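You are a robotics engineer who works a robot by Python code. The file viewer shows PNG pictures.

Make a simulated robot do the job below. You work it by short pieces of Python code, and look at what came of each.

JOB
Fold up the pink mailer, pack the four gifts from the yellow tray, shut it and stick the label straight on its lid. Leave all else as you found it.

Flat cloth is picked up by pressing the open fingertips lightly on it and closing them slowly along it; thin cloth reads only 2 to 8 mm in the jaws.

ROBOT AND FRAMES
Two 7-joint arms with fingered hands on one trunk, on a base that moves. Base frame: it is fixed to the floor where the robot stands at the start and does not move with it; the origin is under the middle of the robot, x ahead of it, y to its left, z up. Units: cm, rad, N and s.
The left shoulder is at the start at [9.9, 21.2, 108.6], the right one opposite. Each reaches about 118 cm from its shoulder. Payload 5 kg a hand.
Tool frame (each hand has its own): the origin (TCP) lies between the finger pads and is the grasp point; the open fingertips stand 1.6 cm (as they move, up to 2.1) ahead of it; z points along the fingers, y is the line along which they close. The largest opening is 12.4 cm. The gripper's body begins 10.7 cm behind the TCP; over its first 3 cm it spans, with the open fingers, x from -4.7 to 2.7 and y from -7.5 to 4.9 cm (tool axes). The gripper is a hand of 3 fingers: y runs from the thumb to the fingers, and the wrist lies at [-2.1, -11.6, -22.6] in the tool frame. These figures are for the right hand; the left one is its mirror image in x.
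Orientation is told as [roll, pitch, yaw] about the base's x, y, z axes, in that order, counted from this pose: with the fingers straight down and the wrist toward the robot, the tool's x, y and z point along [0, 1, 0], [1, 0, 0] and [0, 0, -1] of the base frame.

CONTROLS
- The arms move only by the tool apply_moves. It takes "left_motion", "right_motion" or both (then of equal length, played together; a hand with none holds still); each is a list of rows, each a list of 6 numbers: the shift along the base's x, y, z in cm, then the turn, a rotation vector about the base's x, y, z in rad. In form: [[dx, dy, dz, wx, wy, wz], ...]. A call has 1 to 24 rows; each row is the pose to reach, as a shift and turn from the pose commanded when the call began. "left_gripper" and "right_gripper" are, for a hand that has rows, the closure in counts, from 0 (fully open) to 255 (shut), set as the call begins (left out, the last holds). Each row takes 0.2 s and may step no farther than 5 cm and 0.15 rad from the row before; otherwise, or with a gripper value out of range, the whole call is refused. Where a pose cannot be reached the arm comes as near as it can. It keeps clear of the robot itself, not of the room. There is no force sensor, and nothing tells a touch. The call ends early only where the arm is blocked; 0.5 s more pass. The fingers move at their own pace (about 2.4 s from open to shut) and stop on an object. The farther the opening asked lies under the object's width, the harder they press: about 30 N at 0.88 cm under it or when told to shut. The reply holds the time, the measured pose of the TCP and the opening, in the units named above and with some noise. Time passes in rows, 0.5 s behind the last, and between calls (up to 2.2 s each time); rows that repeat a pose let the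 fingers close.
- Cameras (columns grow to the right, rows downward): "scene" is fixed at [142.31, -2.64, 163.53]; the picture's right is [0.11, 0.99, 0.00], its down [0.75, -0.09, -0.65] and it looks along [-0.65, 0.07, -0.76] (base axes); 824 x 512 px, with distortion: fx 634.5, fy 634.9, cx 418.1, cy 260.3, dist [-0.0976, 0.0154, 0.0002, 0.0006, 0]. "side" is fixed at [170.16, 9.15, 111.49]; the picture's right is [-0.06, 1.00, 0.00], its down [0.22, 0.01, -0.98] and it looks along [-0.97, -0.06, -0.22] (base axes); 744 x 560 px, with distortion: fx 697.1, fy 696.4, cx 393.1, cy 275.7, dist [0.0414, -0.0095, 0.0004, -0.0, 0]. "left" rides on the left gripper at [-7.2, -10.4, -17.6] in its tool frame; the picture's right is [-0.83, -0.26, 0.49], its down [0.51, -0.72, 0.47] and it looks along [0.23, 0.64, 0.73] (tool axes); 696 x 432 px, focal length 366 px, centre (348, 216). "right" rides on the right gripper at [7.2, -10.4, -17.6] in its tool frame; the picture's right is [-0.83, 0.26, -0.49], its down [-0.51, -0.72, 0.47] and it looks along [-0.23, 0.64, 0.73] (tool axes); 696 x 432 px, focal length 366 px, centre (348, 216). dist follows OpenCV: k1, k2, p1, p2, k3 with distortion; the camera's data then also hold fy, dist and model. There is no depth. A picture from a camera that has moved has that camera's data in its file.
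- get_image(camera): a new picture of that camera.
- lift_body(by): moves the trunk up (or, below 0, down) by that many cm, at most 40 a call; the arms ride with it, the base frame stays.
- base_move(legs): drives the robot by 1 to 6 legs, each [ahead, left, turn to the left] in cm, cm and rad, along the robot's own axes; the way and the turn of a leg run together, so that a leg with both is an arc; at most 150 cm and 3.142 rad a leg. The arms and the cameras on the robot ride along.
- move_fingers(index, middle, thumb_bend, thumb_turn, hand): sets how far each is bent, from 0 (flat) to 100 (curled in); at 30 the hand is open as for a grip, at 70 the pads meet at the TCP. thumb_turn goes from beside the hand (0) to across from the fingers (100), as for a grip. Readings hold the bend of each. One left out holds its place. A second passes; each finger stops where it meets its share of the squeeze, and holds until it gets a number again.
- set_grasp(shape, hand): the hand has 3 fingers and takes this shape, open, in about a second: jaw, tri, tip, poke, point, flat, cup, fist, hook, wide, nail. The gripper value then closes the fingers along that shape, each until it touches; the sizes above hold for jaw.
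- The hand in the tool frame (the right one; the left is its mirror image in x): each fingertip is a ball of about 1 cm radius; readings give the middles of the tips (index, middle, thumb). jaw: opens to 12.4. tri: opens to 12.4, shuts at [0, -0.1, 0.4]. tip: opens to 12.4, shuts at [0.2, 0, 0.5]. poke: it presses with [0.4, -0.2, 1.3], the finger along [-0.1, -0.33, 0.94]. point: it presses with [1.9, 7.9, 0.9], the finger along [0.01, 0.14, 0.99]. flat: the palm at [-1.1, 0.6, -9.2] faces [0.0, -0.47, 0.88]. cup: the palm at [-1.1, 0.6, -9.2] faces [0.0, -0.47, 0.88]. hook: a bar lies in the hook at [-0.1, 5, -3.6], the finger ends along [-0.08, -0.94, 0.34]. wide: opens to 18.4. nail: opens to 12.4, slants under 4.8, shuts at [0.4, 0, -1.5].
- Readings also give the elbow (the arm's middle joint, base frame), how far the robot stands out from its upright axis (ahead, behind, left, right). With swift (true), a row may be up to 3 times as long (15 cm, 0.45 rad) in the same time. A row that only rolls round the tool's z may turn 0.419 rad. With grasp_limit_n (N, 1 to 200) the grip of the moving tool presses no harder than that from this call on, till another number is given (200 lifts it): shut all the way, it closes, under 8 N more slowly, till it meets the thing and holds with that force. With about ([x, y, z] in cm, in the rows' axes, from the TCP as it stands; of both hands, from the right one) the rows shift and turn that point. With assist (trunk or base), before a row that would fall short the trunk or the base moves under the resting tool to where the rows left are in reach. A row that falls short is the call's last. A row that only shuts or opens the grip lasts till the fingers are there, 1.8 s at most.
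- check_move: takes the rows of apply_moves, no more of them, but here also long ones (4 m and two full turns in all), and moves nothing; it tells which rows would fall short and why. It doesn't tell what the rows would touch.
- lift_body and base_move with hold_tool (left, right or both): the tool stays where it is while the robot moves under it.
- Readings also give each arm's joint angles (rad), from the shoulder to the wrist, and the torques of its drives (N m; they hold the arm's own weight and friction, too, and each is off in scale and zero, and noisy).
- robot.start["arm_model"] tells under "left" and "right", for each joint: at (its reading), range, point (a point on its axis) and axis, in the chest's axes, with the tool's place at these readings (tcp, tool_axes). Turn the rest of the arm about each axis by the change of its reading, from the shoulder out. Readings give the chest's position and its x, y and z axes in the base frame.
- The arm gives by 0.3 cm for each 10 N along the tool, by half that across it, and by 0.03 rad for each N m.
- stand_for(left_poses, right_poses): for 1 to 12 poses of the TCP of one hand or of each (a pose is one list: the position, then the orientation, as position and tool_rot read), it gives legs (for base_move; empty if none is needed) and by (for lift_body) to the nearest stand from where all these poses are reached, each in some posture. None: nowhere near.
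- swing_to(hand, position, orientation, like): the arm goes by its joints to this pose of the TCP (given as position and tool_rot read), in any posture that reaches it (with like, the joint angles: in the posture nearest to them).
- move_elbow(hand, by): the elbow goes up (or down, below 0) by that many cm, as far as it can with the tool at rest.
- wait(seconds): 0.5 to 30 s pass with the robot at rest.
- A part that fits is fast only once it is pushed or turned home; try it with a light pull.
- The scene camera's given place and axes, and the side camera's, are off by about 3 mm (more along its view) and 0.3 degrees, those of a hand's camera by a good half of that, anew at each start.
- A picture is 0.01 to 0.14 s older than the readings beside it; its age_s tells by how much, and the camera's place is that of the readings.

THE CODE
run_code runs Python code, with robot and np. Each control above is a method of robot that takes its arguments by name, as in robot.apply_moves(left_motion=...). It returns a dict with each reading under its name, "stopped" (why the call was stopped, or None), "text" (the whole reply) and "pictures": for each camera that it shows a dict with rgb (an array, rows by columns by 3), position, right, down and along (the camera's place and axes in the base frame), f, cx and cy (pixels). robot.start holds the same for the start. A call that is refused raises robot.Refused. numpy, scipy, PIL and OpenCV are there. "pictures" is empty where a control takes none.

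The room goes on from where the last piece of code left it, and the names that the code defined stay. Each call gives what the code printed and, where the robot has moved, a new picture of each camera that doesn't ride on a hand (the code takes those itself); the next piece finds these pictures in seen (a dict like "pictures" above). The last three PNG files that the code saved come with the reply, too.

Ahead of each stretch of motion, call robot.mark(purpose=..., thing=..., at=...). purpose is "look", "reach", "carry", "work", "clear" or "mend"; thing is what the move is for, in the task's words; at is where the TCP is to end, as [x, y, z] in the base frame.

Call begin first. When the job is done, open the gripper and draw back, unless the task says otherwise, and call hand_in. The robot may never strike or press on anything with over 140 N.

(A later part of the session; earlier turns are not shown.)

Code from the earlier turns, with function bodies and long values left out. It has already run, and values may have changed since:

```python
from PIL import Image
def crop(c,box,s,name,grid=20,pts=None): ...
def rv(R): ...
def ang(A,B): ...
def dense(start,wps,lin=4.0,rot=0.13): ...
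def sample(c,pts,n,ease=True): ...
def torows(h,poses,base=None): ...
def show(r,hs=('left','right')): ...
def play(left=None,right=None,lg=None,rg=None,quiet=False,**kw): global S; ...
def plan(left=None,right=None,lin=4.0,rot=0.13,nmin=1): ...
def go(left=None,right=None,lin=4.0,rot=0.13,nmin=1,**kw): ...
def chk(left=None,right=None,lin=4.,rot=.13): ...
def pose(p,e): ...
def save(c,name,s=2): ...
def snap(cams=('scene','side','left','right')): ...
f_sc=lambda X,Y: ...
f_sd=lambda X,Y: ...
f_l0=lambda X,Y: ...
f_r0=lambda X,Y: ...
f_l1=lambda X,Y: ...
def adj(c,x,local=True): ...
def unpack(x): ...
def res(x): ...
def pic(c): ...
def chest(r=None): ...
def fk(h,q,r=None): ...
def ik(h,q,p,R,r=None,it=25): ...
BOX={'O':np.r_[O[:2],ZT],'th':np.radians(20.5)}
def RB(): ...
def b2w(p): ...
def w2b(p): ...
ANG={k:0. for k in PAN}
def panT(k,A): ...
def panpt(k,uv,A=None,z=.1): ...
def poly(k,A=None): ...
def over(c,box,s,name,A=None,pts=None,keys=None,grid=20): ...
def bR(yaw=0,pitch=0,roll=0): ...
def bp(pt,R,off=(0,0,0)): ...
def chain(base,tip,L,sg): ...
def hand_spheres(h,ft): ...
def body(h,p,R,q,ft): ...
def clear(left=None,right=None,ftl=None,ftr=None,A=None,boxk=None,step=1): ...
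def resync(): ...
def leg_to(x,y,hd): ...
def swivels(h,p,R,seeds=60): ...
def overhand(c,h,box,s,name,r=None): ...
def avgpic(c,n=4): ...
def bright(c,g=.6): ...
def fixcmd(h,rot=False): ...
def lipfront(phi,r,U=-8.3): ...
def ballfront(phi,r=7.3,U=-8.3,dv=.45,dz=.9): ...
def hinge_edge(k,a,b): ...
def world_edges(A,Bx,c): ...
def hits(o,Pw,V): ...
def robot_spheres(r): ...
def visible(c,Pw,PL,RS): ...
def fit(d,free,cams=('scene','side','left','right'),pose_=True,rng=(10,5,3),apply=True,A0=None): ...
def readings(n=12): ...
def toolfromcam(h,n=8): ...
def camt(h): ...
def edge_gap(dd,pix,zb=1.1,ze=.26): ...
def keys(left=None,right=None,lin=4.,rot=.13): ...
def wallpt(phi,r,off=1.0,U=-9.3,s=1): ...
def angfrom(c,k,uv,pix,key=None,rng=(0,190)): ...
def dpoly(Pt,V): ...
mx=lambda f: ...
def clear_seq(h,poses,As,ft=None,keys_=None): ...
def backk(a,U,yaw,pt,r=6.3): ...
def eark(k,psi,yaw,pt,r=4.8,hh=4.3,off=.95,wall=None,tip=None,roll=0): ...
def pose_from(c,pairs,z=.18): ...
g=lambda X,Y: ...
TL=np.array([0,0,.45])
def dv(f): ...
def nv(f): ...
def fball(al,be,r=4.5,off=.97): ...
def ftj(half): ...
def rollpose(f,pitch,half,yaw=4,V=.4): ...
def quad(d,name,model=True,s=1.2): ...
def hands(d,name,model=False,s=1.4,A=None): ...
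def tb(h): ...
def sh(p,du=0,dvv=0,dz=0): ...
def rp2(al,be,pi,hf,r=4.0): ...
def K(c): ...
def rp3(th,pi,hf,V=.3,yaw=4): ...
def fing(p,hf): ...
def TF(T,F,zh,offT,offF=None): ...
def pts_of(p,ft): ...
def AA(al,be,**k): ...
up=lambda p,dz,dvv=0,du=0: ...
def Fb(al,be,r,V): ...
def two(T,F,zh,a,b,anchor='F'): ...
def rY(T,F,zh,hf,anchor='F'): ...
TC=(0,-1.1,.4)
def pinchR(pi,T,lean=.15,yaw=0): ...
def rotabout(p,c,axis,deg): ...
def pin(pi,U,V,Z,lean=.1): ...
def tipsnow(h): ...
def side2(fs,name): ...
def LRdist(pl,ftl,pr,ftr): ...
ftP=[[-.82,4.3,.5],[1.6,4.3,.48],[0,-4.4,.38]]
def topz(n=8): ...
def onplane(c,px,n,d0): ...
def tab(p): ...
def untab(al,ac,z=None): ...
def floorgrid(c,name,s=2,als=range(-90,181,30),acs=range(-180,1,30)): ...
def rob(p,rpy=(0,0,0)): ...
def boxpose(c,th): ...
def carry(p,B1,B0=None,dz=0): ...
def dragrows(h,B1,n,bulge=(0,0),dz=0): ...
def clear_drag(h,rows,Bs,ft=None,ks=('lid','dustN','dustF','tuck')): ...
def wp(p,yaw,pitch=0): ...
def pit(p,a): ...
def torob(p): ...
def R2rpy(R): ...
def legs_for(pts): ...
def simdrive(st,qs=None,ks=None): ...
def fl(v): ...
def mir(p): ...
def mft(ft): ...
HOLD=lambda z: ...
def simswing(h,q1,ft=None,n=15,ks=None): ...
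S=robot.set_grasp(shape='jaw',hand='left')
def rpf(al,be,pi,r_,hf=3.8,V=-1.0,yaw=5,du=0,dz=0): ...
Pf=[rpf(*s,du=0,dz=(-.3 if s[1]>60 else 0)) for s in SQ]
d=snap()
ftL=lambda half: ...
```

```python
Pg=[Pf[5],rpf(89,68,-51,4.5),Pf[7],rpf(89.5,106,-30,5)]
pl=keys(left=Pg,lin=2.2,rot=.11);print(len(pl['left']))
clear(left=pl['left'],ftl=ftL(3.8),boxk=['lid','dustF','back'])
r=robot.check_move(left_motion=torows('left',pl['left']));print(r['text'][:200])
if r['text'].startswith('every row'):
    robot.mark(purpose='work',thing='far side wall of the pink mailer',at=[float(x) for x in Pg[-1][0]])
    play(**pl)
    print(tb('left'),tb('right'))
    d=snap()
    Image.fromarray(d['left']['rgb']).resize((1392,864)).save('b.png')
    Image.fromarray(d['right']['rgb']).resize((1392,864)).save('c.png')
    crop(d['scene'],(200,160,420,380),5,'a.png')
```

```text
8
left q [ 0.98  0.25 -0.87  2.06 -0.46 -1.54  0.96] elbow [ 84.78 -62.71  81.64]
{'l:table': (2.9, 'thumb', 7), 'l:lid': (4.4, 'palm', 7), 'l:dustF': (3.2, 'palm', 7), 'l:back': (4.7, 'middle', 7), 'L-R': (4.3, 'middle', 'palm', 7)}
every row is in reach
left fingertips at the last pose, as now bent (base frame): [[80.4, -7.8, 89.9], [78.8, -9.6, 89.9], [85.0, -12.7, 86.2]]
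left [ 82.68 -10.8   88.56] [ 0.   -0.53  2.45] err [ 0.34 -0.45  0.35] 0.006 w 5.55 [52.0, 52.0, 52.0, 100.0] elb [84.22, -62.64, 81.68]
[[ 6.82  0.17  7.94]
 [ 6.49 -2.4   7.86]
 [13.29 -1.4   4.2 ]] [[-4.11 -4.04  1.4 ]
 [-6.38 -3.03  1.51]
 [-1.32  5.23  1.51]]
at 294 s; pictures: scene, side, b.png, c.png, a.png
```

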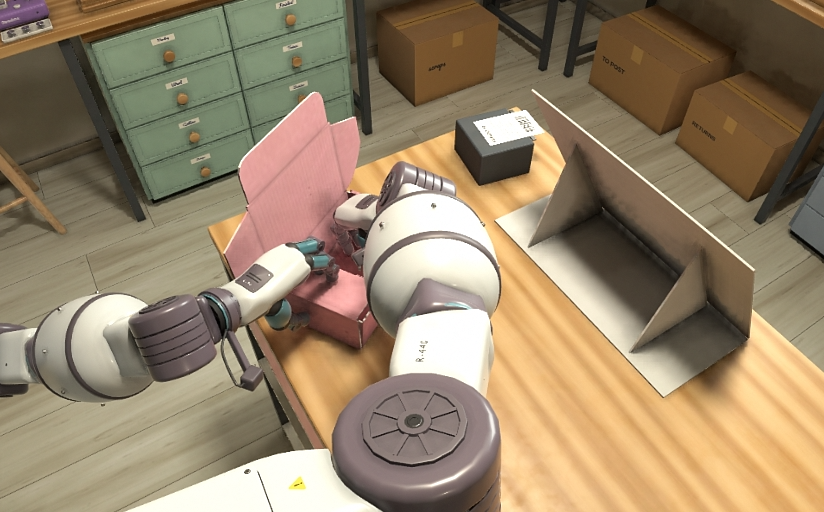

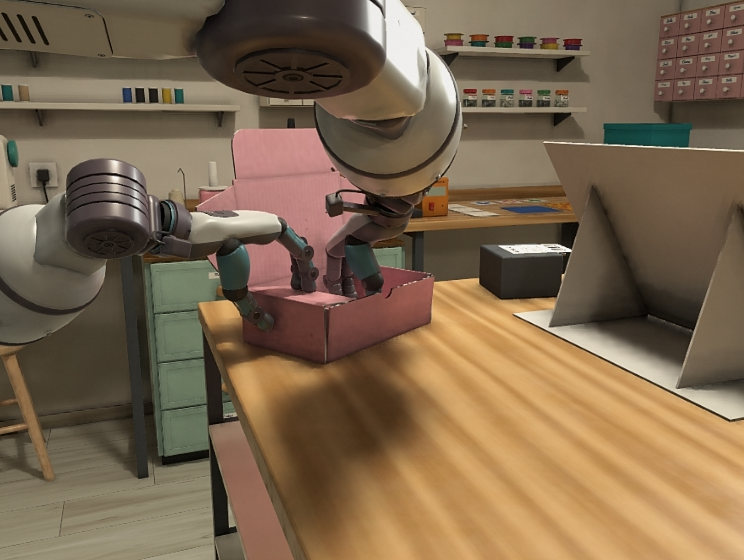

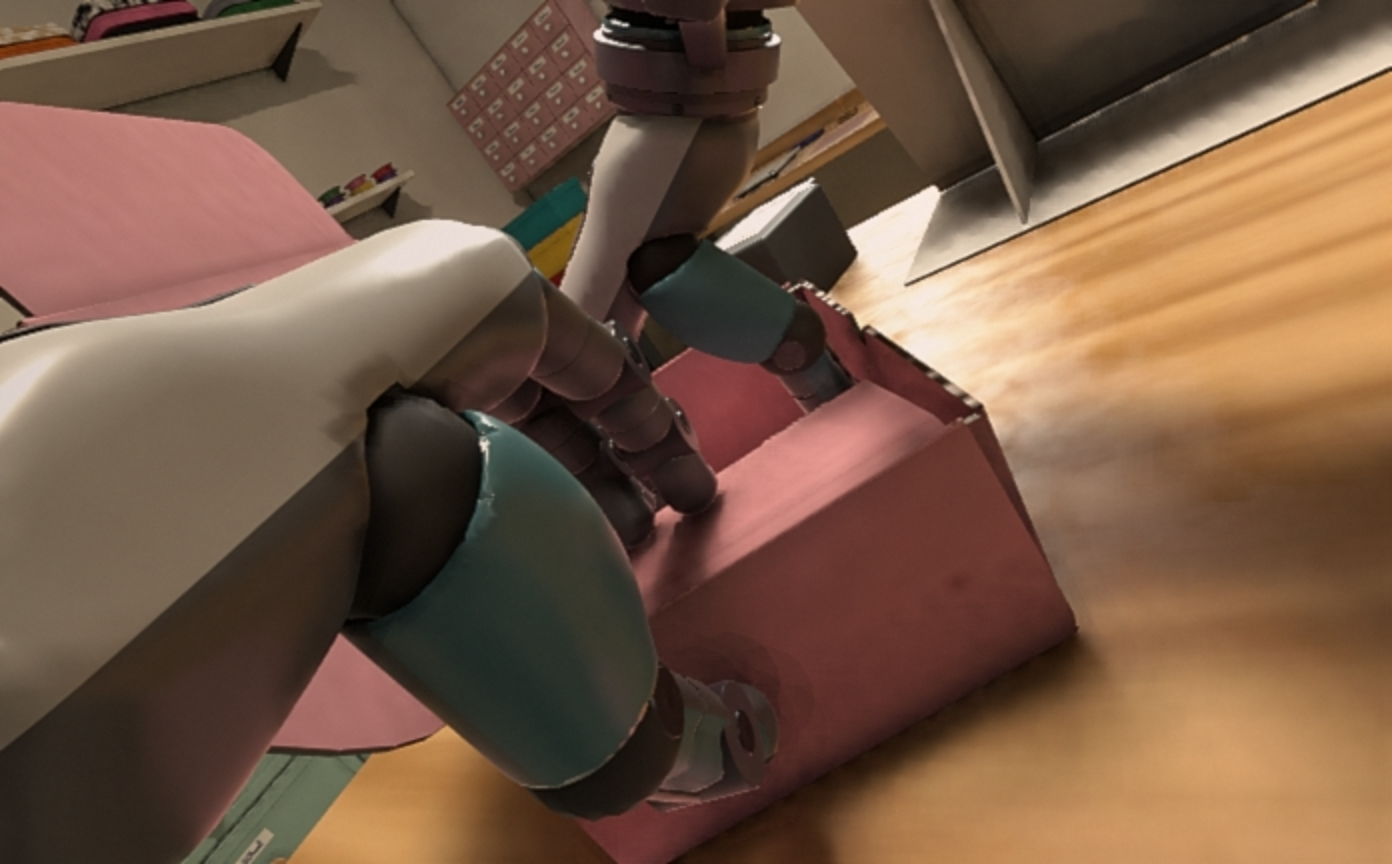

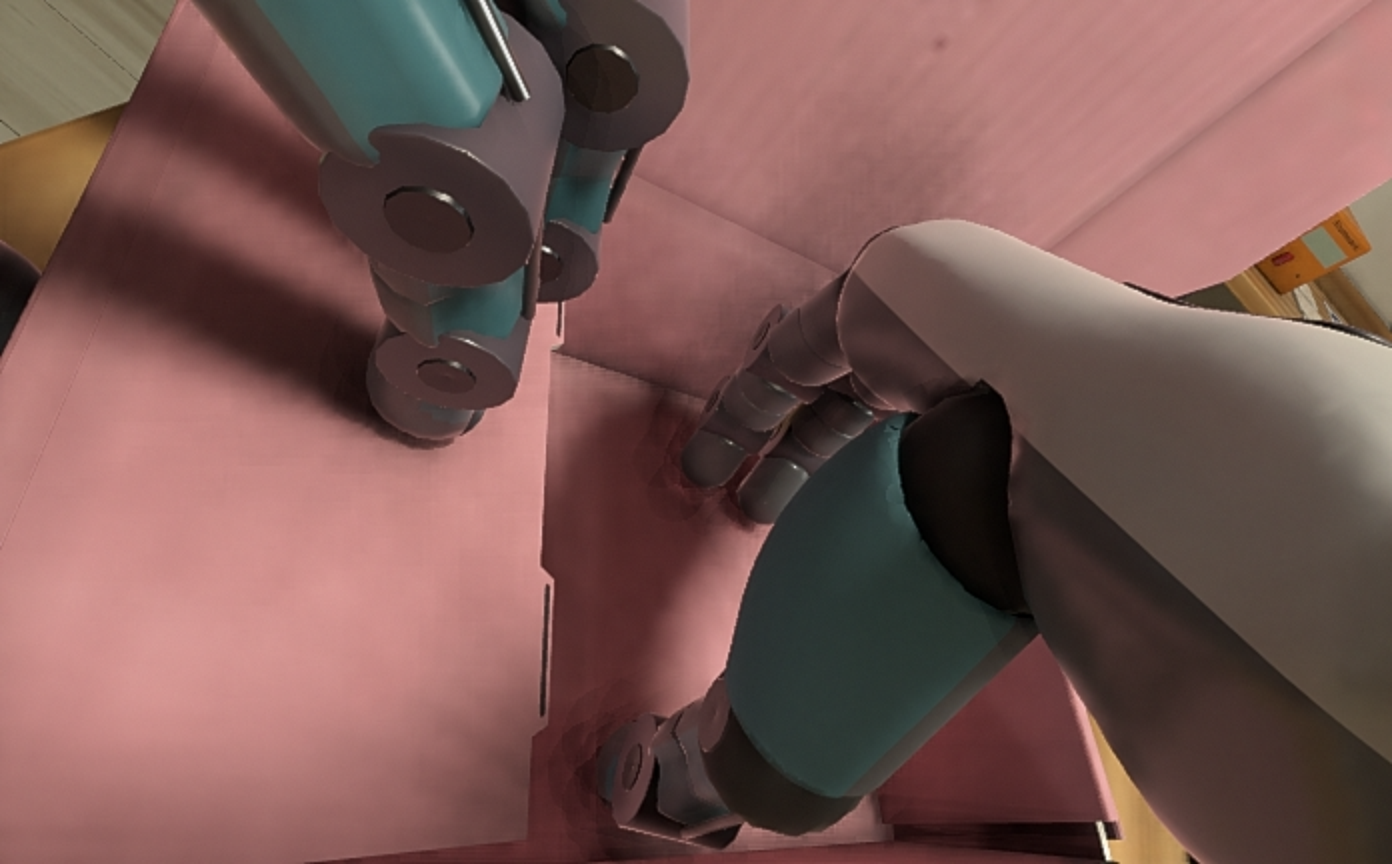

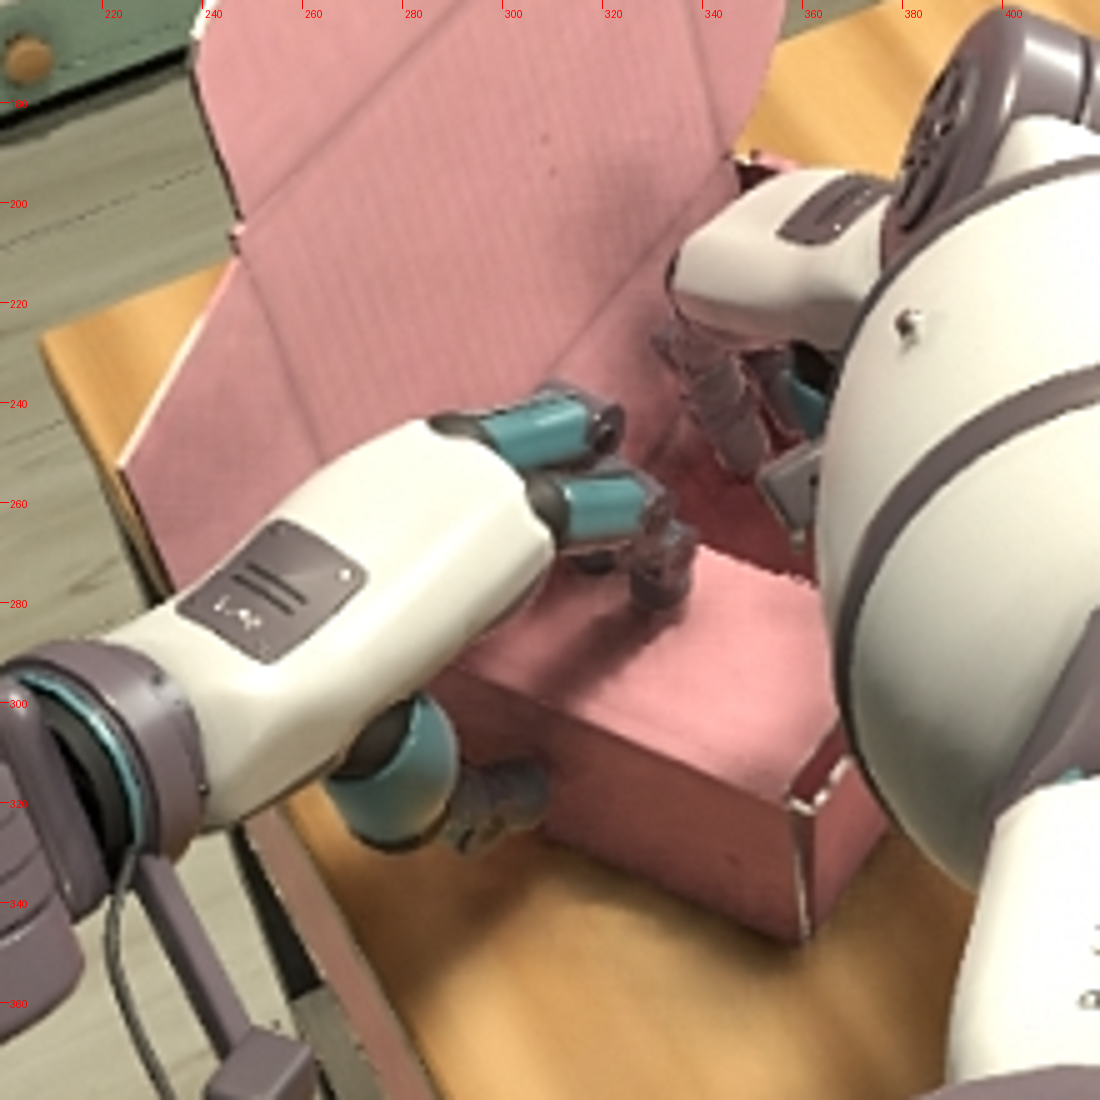

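```python
A0=dict(ANG);A0.update(outF=88,brF=55,inF=47)
fit(d,['front','back','lid','outF','brF','inF'],rng=(12,6,3),A0=A0)
over(d['right'],(0,0,696,432),2,'c.png');over(d['left'],(260,100,600,432),4,'b.png')
over(d['side'],(220,240,450,380),6,'a.png')
print(poly('inF').round(2))
```

```text
fit n 771 med 0.65 shift [0.2  0.08] dth 0.29 {'front': (np.float64(85.4), np.float64(0.2)), 'back': (np.float64(85.3), np.float64(0.2)), 'lid': (np.float64(-1.4), np.float64(0.3)), 'outF': (np.float64(86.1), np.float64(0.2)), 'brF': (np.float64(111.4), np.float64(3.4)), 'inF': (np.float64(-11.1), np.float64(3.7))}
[[11.49 -7.1   7.4 ]
 [ 4.43 -6.85  6.61]
 [ 4.43  6.85  6.61]
 [11.49  7.1   7.4 ]]
at 294 s; pictures: c.png, b.png, a.png
```

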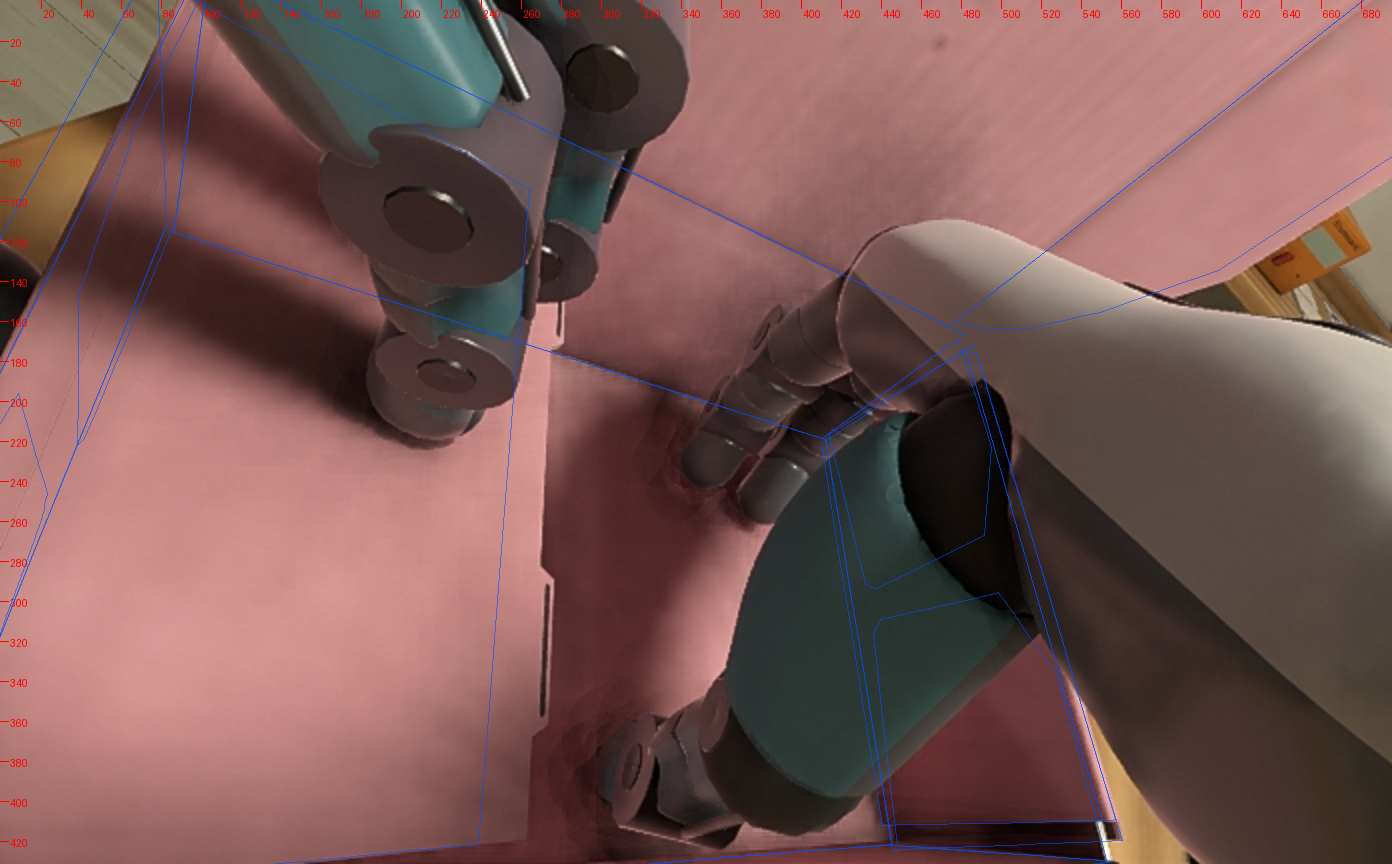

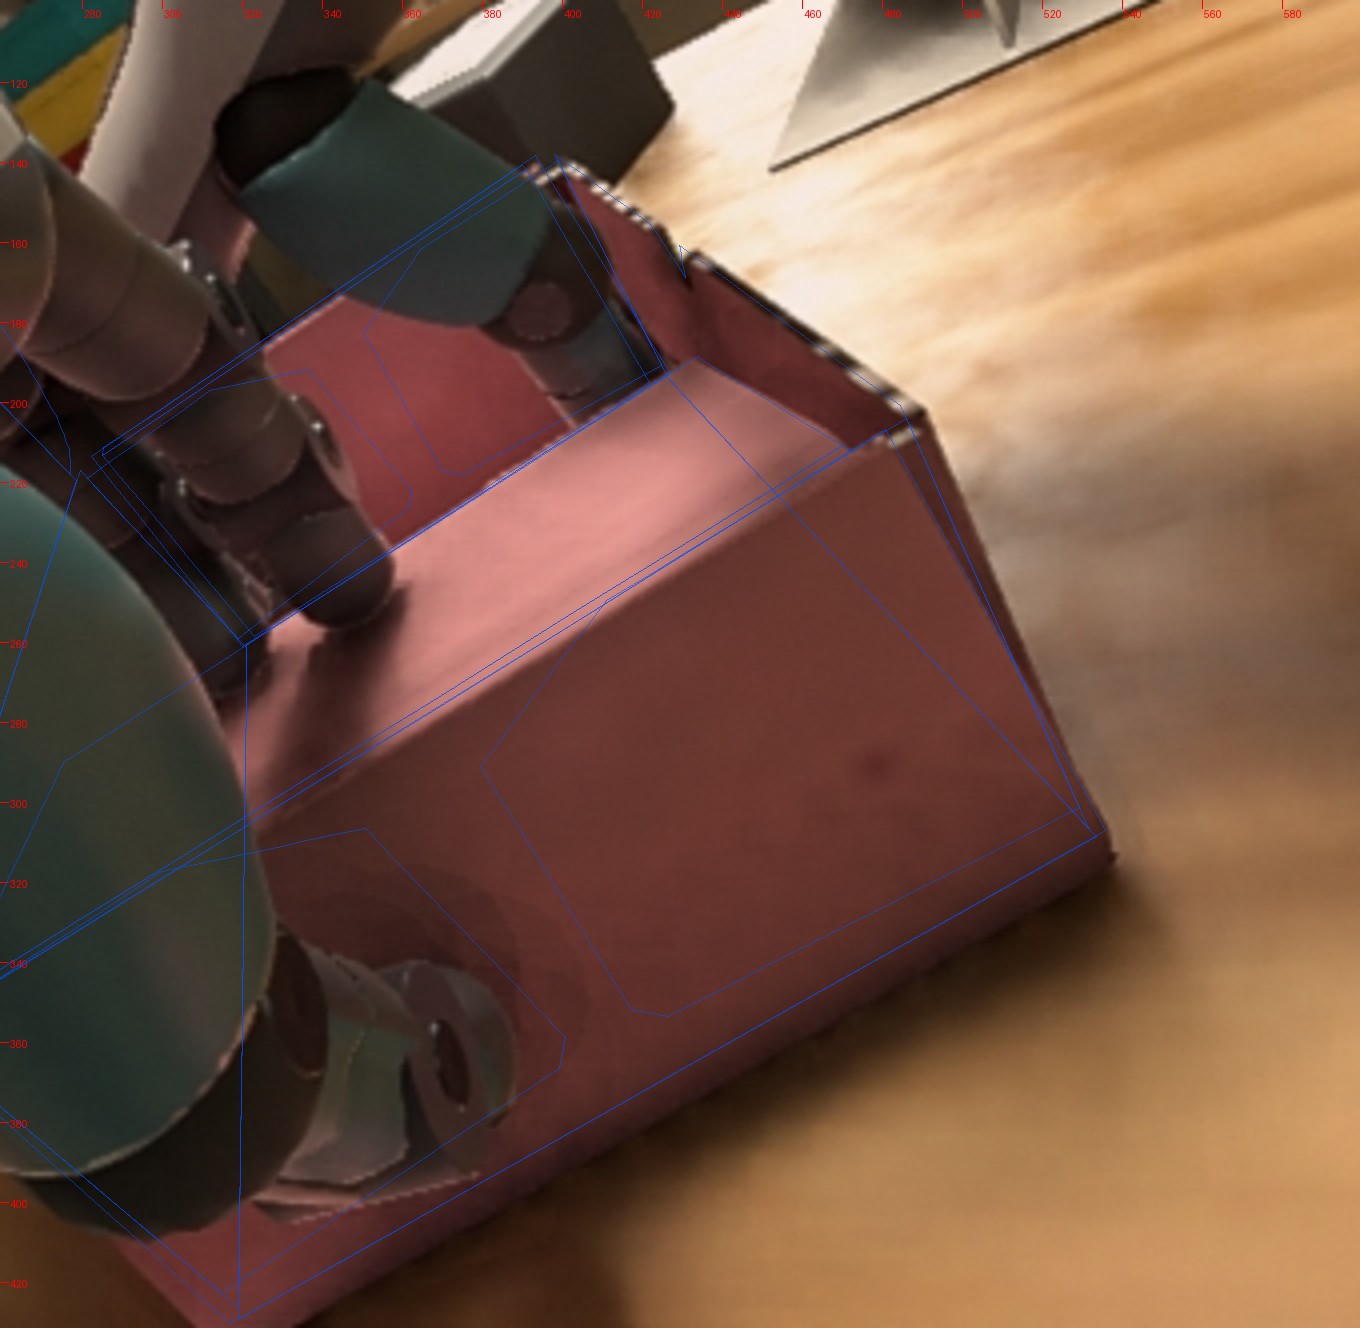

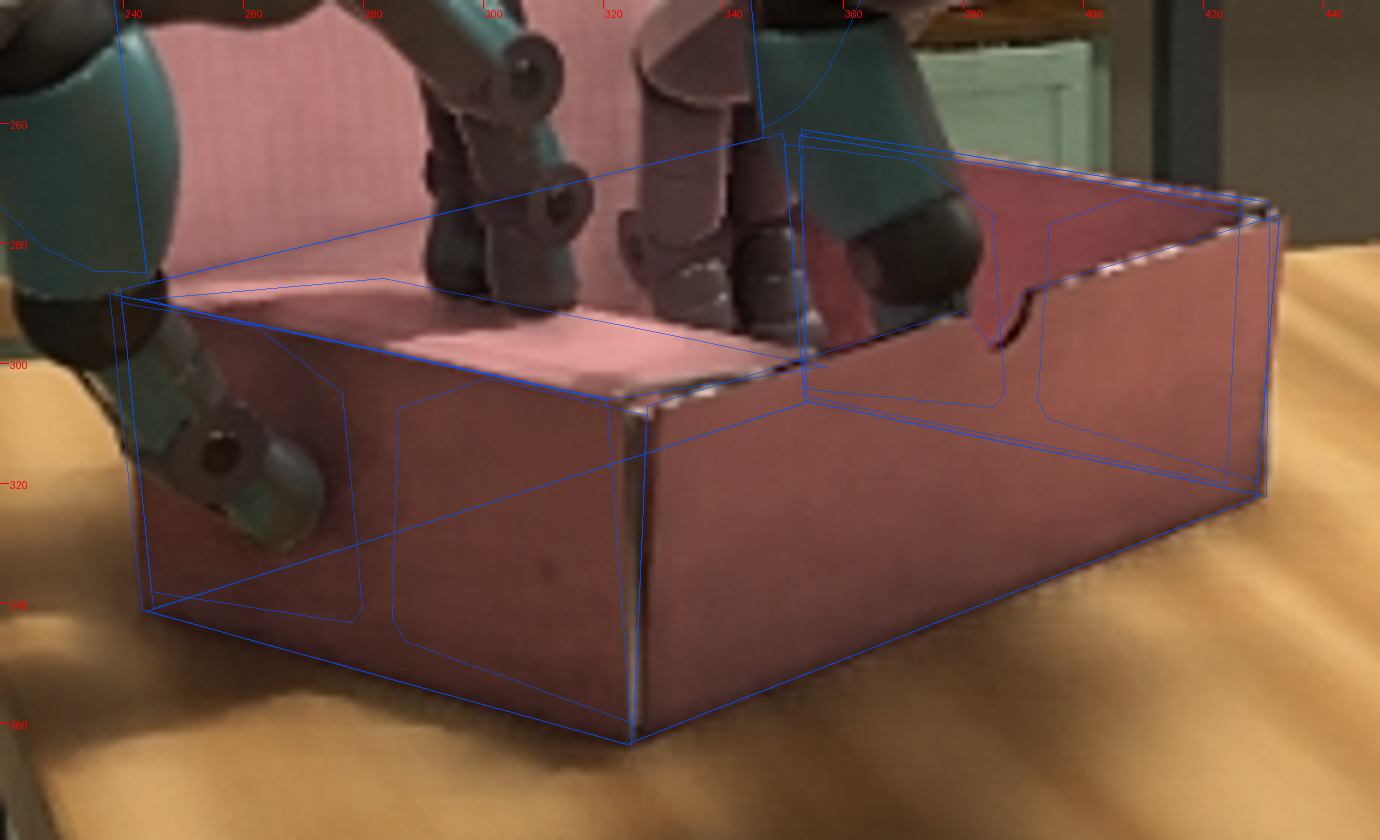

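```python
BOX.update(O=np.array([74.94,-4.19,82.1]),th=-0.5954776452552901);ANG.update(outF=87.5,brF=60,inF=42,front=85,back=85.6,lid=-2.2)
E=dict(du=.3,dz=-.25)   # near-style frame: +du is inward
G1=[rpf(90,116,-26,5.35,**E),rpf(90,126,-22,5.7,**E)]
G2=[rpf(90,134,-20,5.7,3.3,**E),rpf(90,141,-18,5.7,2.9,du=-.15,dz=-.25)]
for p_,hf in zip(G1+G2,(3.8,3.8,3.3,2.9)): print(np.round(pts_of(p_,ftL(hf)),2).tolist())
clear(left=G1+G2,ftl=ftL(3.3),boxk=['lid','dustF','back','brF'])
r=robot.check_move(left_motion=torows('left',G1+G2));print(r['text'][:100])
if r['text'].startswith('every row'):
    robot.mark(purpose='work',thing='far side wall of the pink mailer',at=[float(x) for x in G2[-1][0]])
    play(left=G1);print(tb('left'))
    play(left=G2,lg=185);print(tb('left'),tb('right'))
    d=snap()
    Image.fromarray(d['left']['rgb']).resize((1392,864)).save('b.png')
    Image.fromarray(d['right']['rgb']).resize((1392,864)).save('c.png')
```

```text
[[5.61, 0.2, 6.18], [5.41, -2.25, 6.2], [12.4, -1.25, 2.96]]
[[5.64, 0.2, 5.05], [5.43, -2.25, 5.07], [12.63, -1.27, 2.31]]
[[6.03, 0.2, 4.31], [5.82, -2.25, 4.33], [12.17, -1.2, 2.17]]
[[6.9, 0.2, 3.72], [6.69, -2.25, 3.74], [12.36, -1.14, 2.04]]
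left q [ 1.    0.22 -0.8   2.01 -0.27 -1.63  0.9 ] elbow [ 85.14 -60.91  81.95]
{'l:table': (0.9, 'thumb', 3), 'l:lid': (3.9, 'palm', 2), 'l:dustF': (2.4, 'palm', 2), 'l:back': (4.5, 'middle', 3), 'l:brF': (2.0, 'thumb', 0), 'L-R': (3.8, 'middle', 'palm', 2)}
every row is in reach
left fingertips at the last pose, as now bent (base frame): [[80.4, -7.6, 86.3
left [ 82.21 -10.45  86.5 ] [-0.01 -0.38  2.46] err [ 0.19 -0.29  0.29] 0.008 w 5.59 [52.0, 52.0, 52.0, 100.0] elb [84.6, -61.5, 81.91]
[[ 5.93  0.17  5.39]
 [ 5.82 -2.29  5.33]
 [13.   -1.37  2.62]]
left [ 82.49 -10.71  85.59] [-0.   -0.31  2.46] err [ 0.04 -0.35  0.17] 0.002 w 4.85 [53.0, 54.0, 54.0, 100.0] elb [85.12, -61.15, 82.05]
[[ 6.43 -0.07  4.08]
 [ 6.34 -2.38  4.07]
 [12.86 -1.41  2.11]] [[-4.12 -4.03  1.4 ]
 [-6.38 -3.02  1.51]
 [-1.34  5.24  1.51]]
at 296 s; pictures: scene, side, b.png, c.png
```

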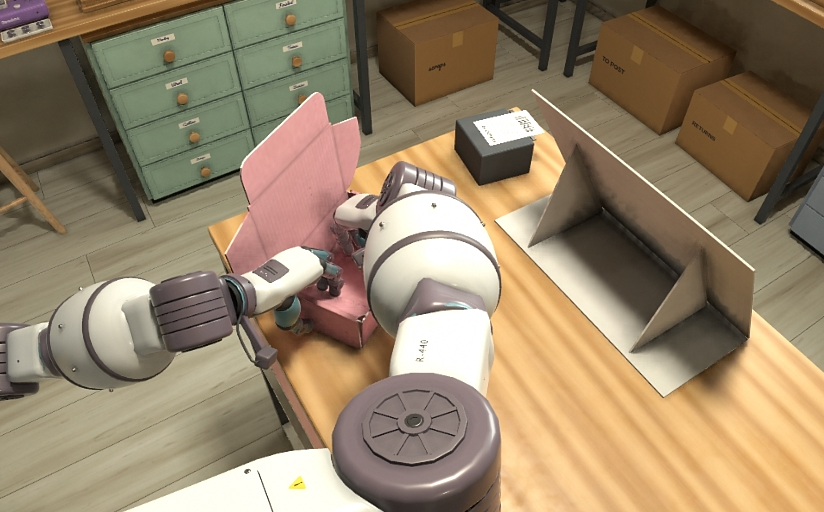

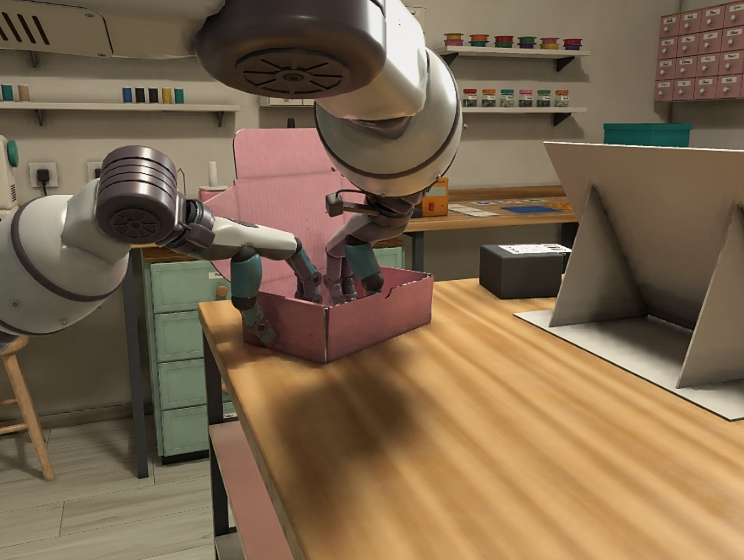

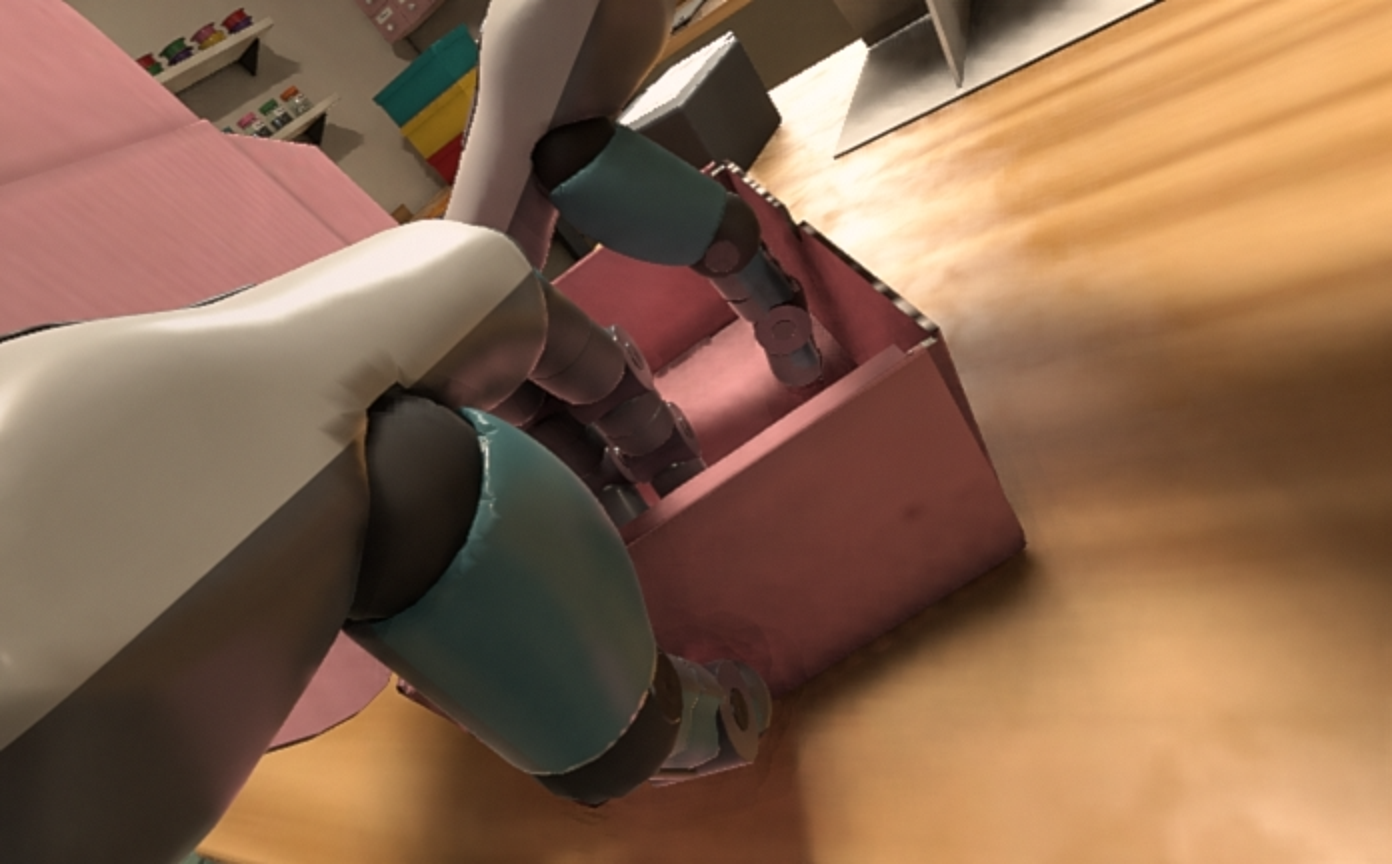

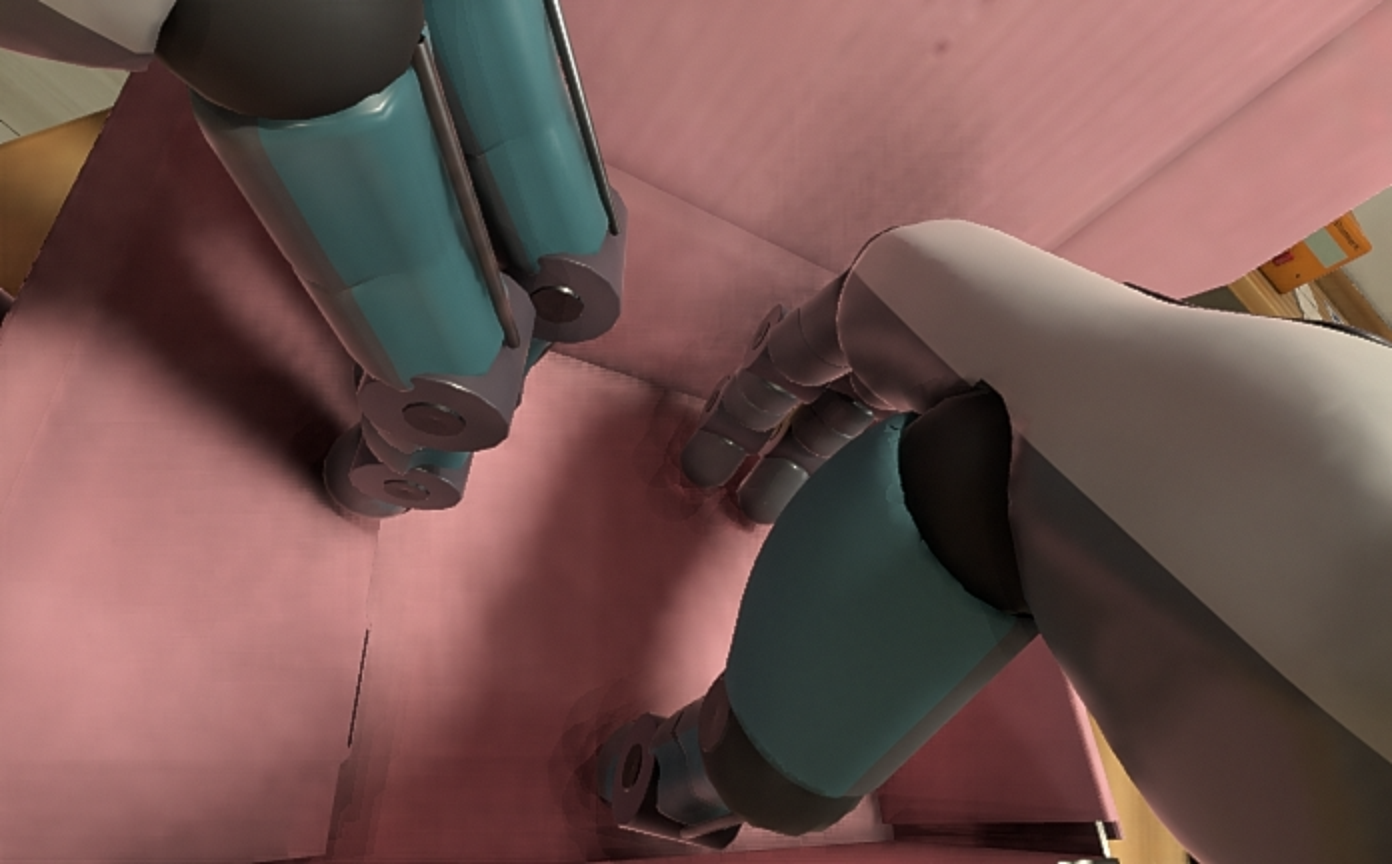

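```python
r=robot.get_image(camera='left');print(r['text'][:1500])
print(tipsnow('left'))
```

```text
taken
[[ 6.63  0.13  4.2 ]
 [ 6.53 -2.23  4.1 ]
 [12.91 -1.29  2.2 ]]
at 296 s; pictures: scene, side
```

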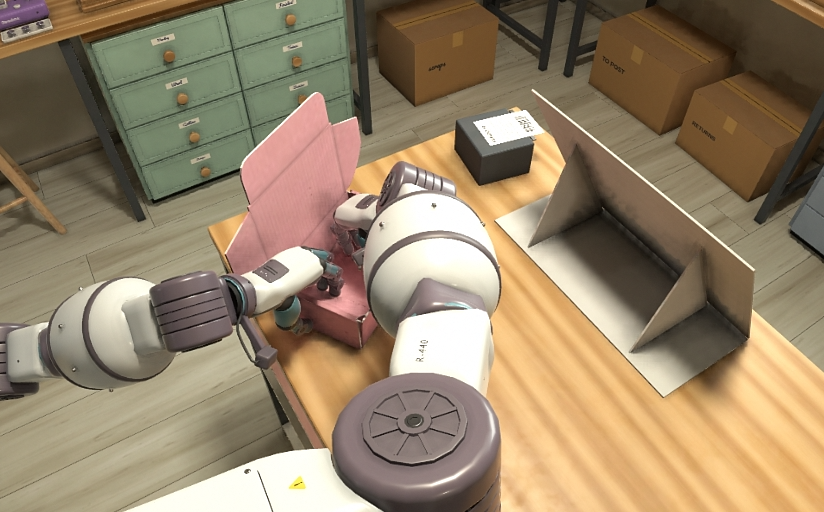

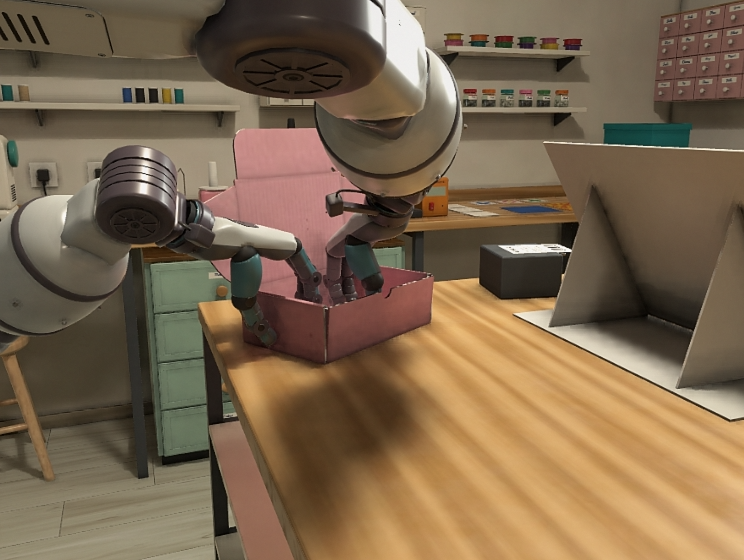

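```python
def tp(pi,hf,U,Z,V=-1.15,yaw=4):   # left hand, thumb centre at (U,V,Z)
    return mir(bp((-U,V,Z),bR(yaw,pi),(0,-hf-.05,.38)))
G3=[tp(-17,2.6,12.5,1.8),tp(-15.5,2.1,12.55,1.6),tp(-14,1.6,12.55,1.45),tp(-13,1.25,12.55,1.35)]
for p_,hf in zip(G3,(2.6,2.1,1.6,1.25)): print(np.round(pts_of(p_,ftL(hf)),2).tolist())
clear(left=G3[-1:],ftl=ftL(1.25),boxk=['lid','dustF','back','brF'])
r=robot.check_move(left_motion=torows('left',G3));print(r['text'][:100])
if r['text'].startswith('every row'):
    robot.mark(purpose='work',thing='far side wall of the pink mailer',at=[float(x) for x in G3[-1][0]])
    play(left=G3+G3[-1:],lg=255,grasp_limit_n=200);print(tb('left'),tb('right'));print(tipsnow('left'))
    d=snap()
    Image.fromarray(d['left']['rgb']).resize((1392,864)).save('b.png')
    Image.fromarray(d['right']['rgb']).resize((1392,864)).save('c.png')
```

```text
[[7.56, 0.05, 3.21], [7.4, -2.4, 3.22], [12.5, -1.15, 1.8]]
[[8.54, -0.02, 2.61], [8.37, -2.46, 2.63], [12.55, -1.15, 1.6]]
[[9.48, -0.08, 2.11], [9.32, -2.53, 2.13], [12.55, -1.15, 1.45]]
[[10.15, -0.13, 1.8], [9.99, -2.57, 1.81], [12.55, -1.15, 1.35]]
left q [ 0.98  0.2  -0.79  2.01 -0.22 -1.69  0.9 ] elbow [ 86.09 -60.61  81.56]
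{'l:table': (0.4, 'thumb', 0), 'l:lid': (3.8, 'palm', 0), 'l:dustF': (2.8, 'palm', 0), 'l:back': (3.9, 'middle', 0), 'l:brF': (0.6, 'index', 0), 'L-R': (5.9, 'palm', 'cam', 0)}
every row is in reach
left fingertips at the last pose, as now bent (base frame): [[81.7, -8.9, 84.7
left [ 83.73 -11.58  84.55] [-0.   -0.23  2.47] err [-0.03 -0.13  0.44] 0.005 w 3.35 [59.0, 60.0, 62.0, 100.0] elb [85.98, -60.67, 81.39]
[[ 8.74 -0.18  2.63]
 [ 8.72 -2.57  2.67]
 [12.94 -1.2   2.  ]] [[-3.97 -4.13  1.41]
 [-6.38 -3.02  1.5 ]
 [-1.28  5.28  1.56]]
[[ 9.02 -0.19  2.5 ]
 [ 9.   -2.49  2.4 ]
 [13.21 -1.21  1.8 ]]
at 298 s; pictures: scene, side, b.png, c.png
```

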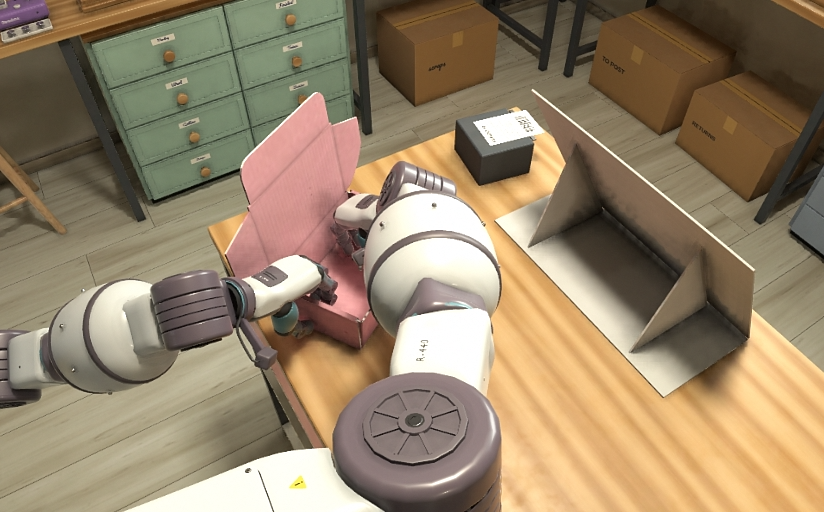

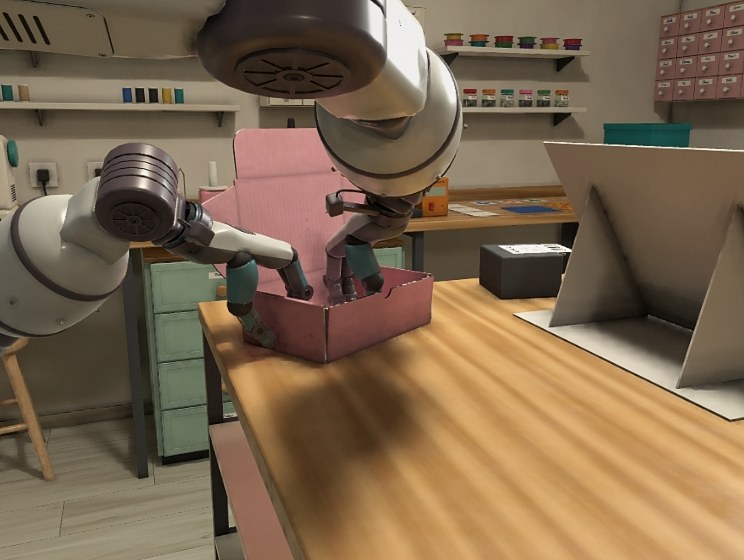

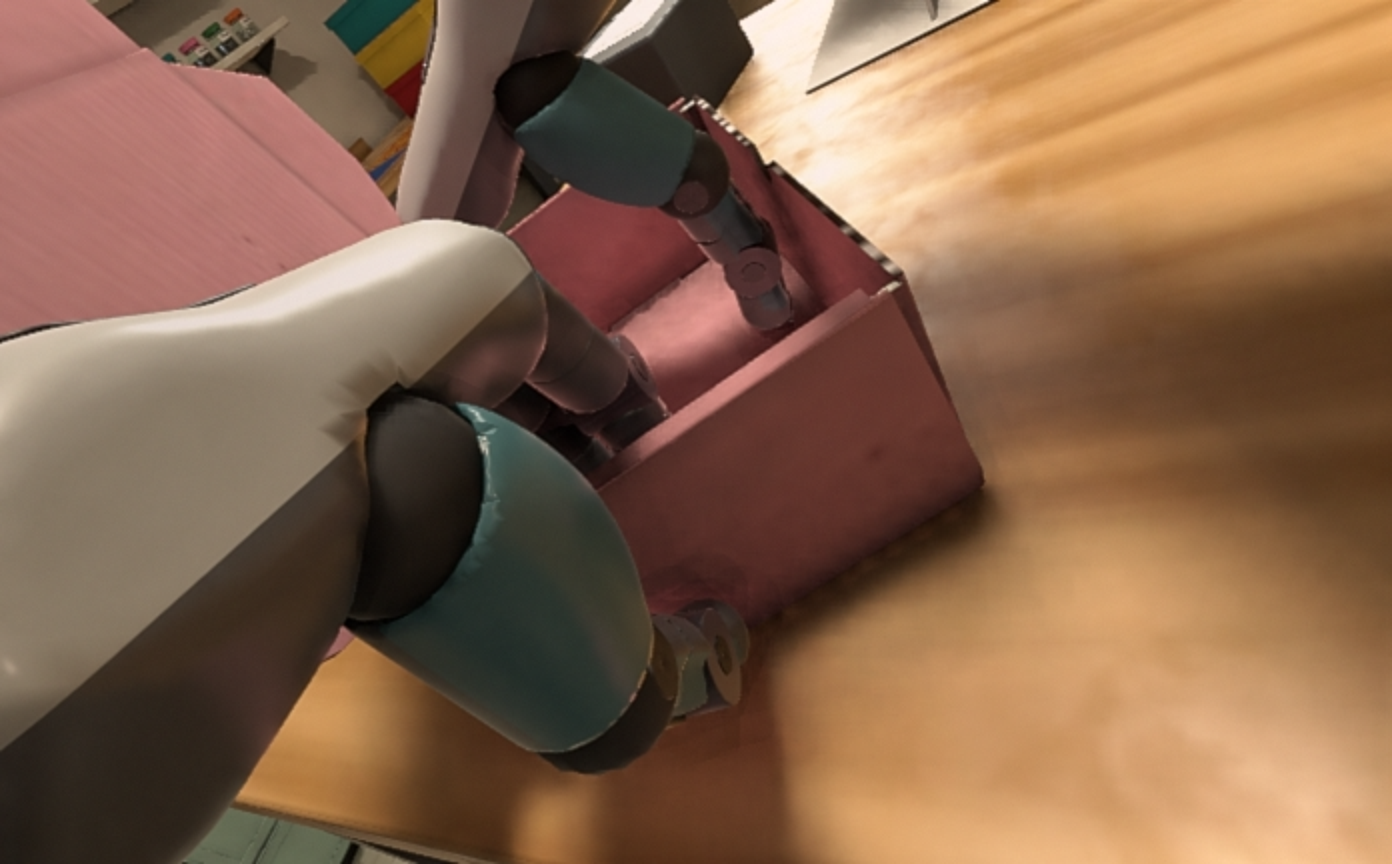

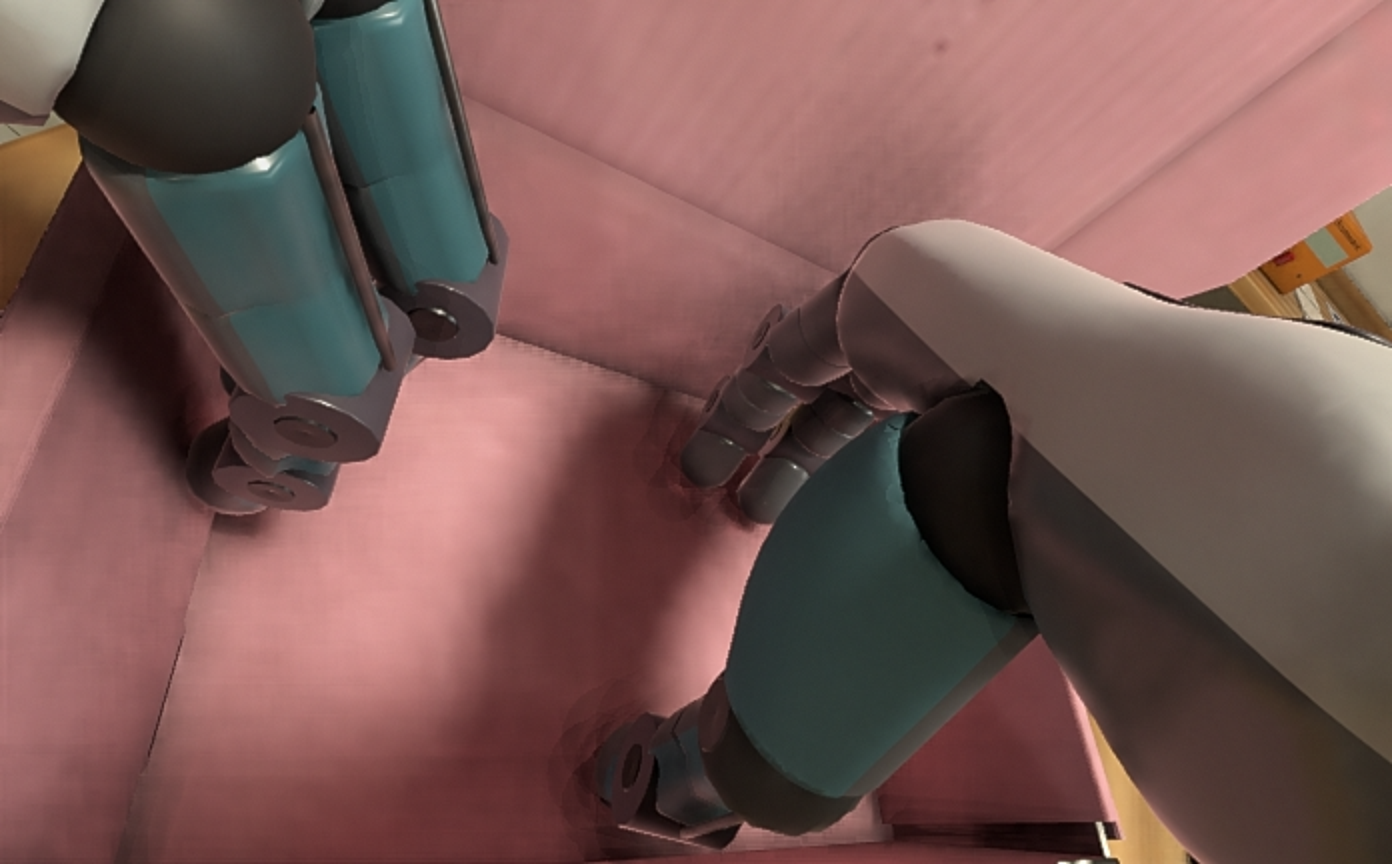

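```python
for i in range(2): print(tipsnow('left').tolist())
A0=dict(ANG);A0.update(outF=87.5,brF=85,inF=75)
fit(d,['outF','brF','inF'],rng=(12,6,3),A0=A0,pose_=False,cams=('scene','side','right'))
over(d['right'],(0,0,348,432),3,'c.png');over(d['side'],(220,240,450,380),6,'a.png');over(d['scene'],(250,240,400,370),8,'b.png')
print(poly('inF').round(2),poly('brF').round(2))
```

```text
[[9.1, -0.13, 2.5], [9.0, -2.49, 2.4], [13.21, -1.21, 1.8]]
[[9.1, -0.13, 2.5], [9.0, -2.49, 2.4], [13.21, -1.21, 1.8]]
fit n 594 med 0.75 shift [0. 0.] dth -0.00 {'outF': (np.float64(88.8), np.float64(0.1)), 'brF': (np.float64(109.9), np.float64(3.4)), 'inF': (np.float64(54.0), np.float64(3.5))}
[[11.14 -7.1   7.41]
 [ 9.03 -6.85  0.63]
 [ 9.03  6.85  0.63]
 [11.14  7.1   7.41]] [[11.71 -7.1   7.6 ]
 [11.14 -7.1   7.41]
 [11.14  7.1   7.41]
 [11.71  7.1   7.6 ]]
at 298 s; pictures: scene, side, c.png, a.png, b.png
```

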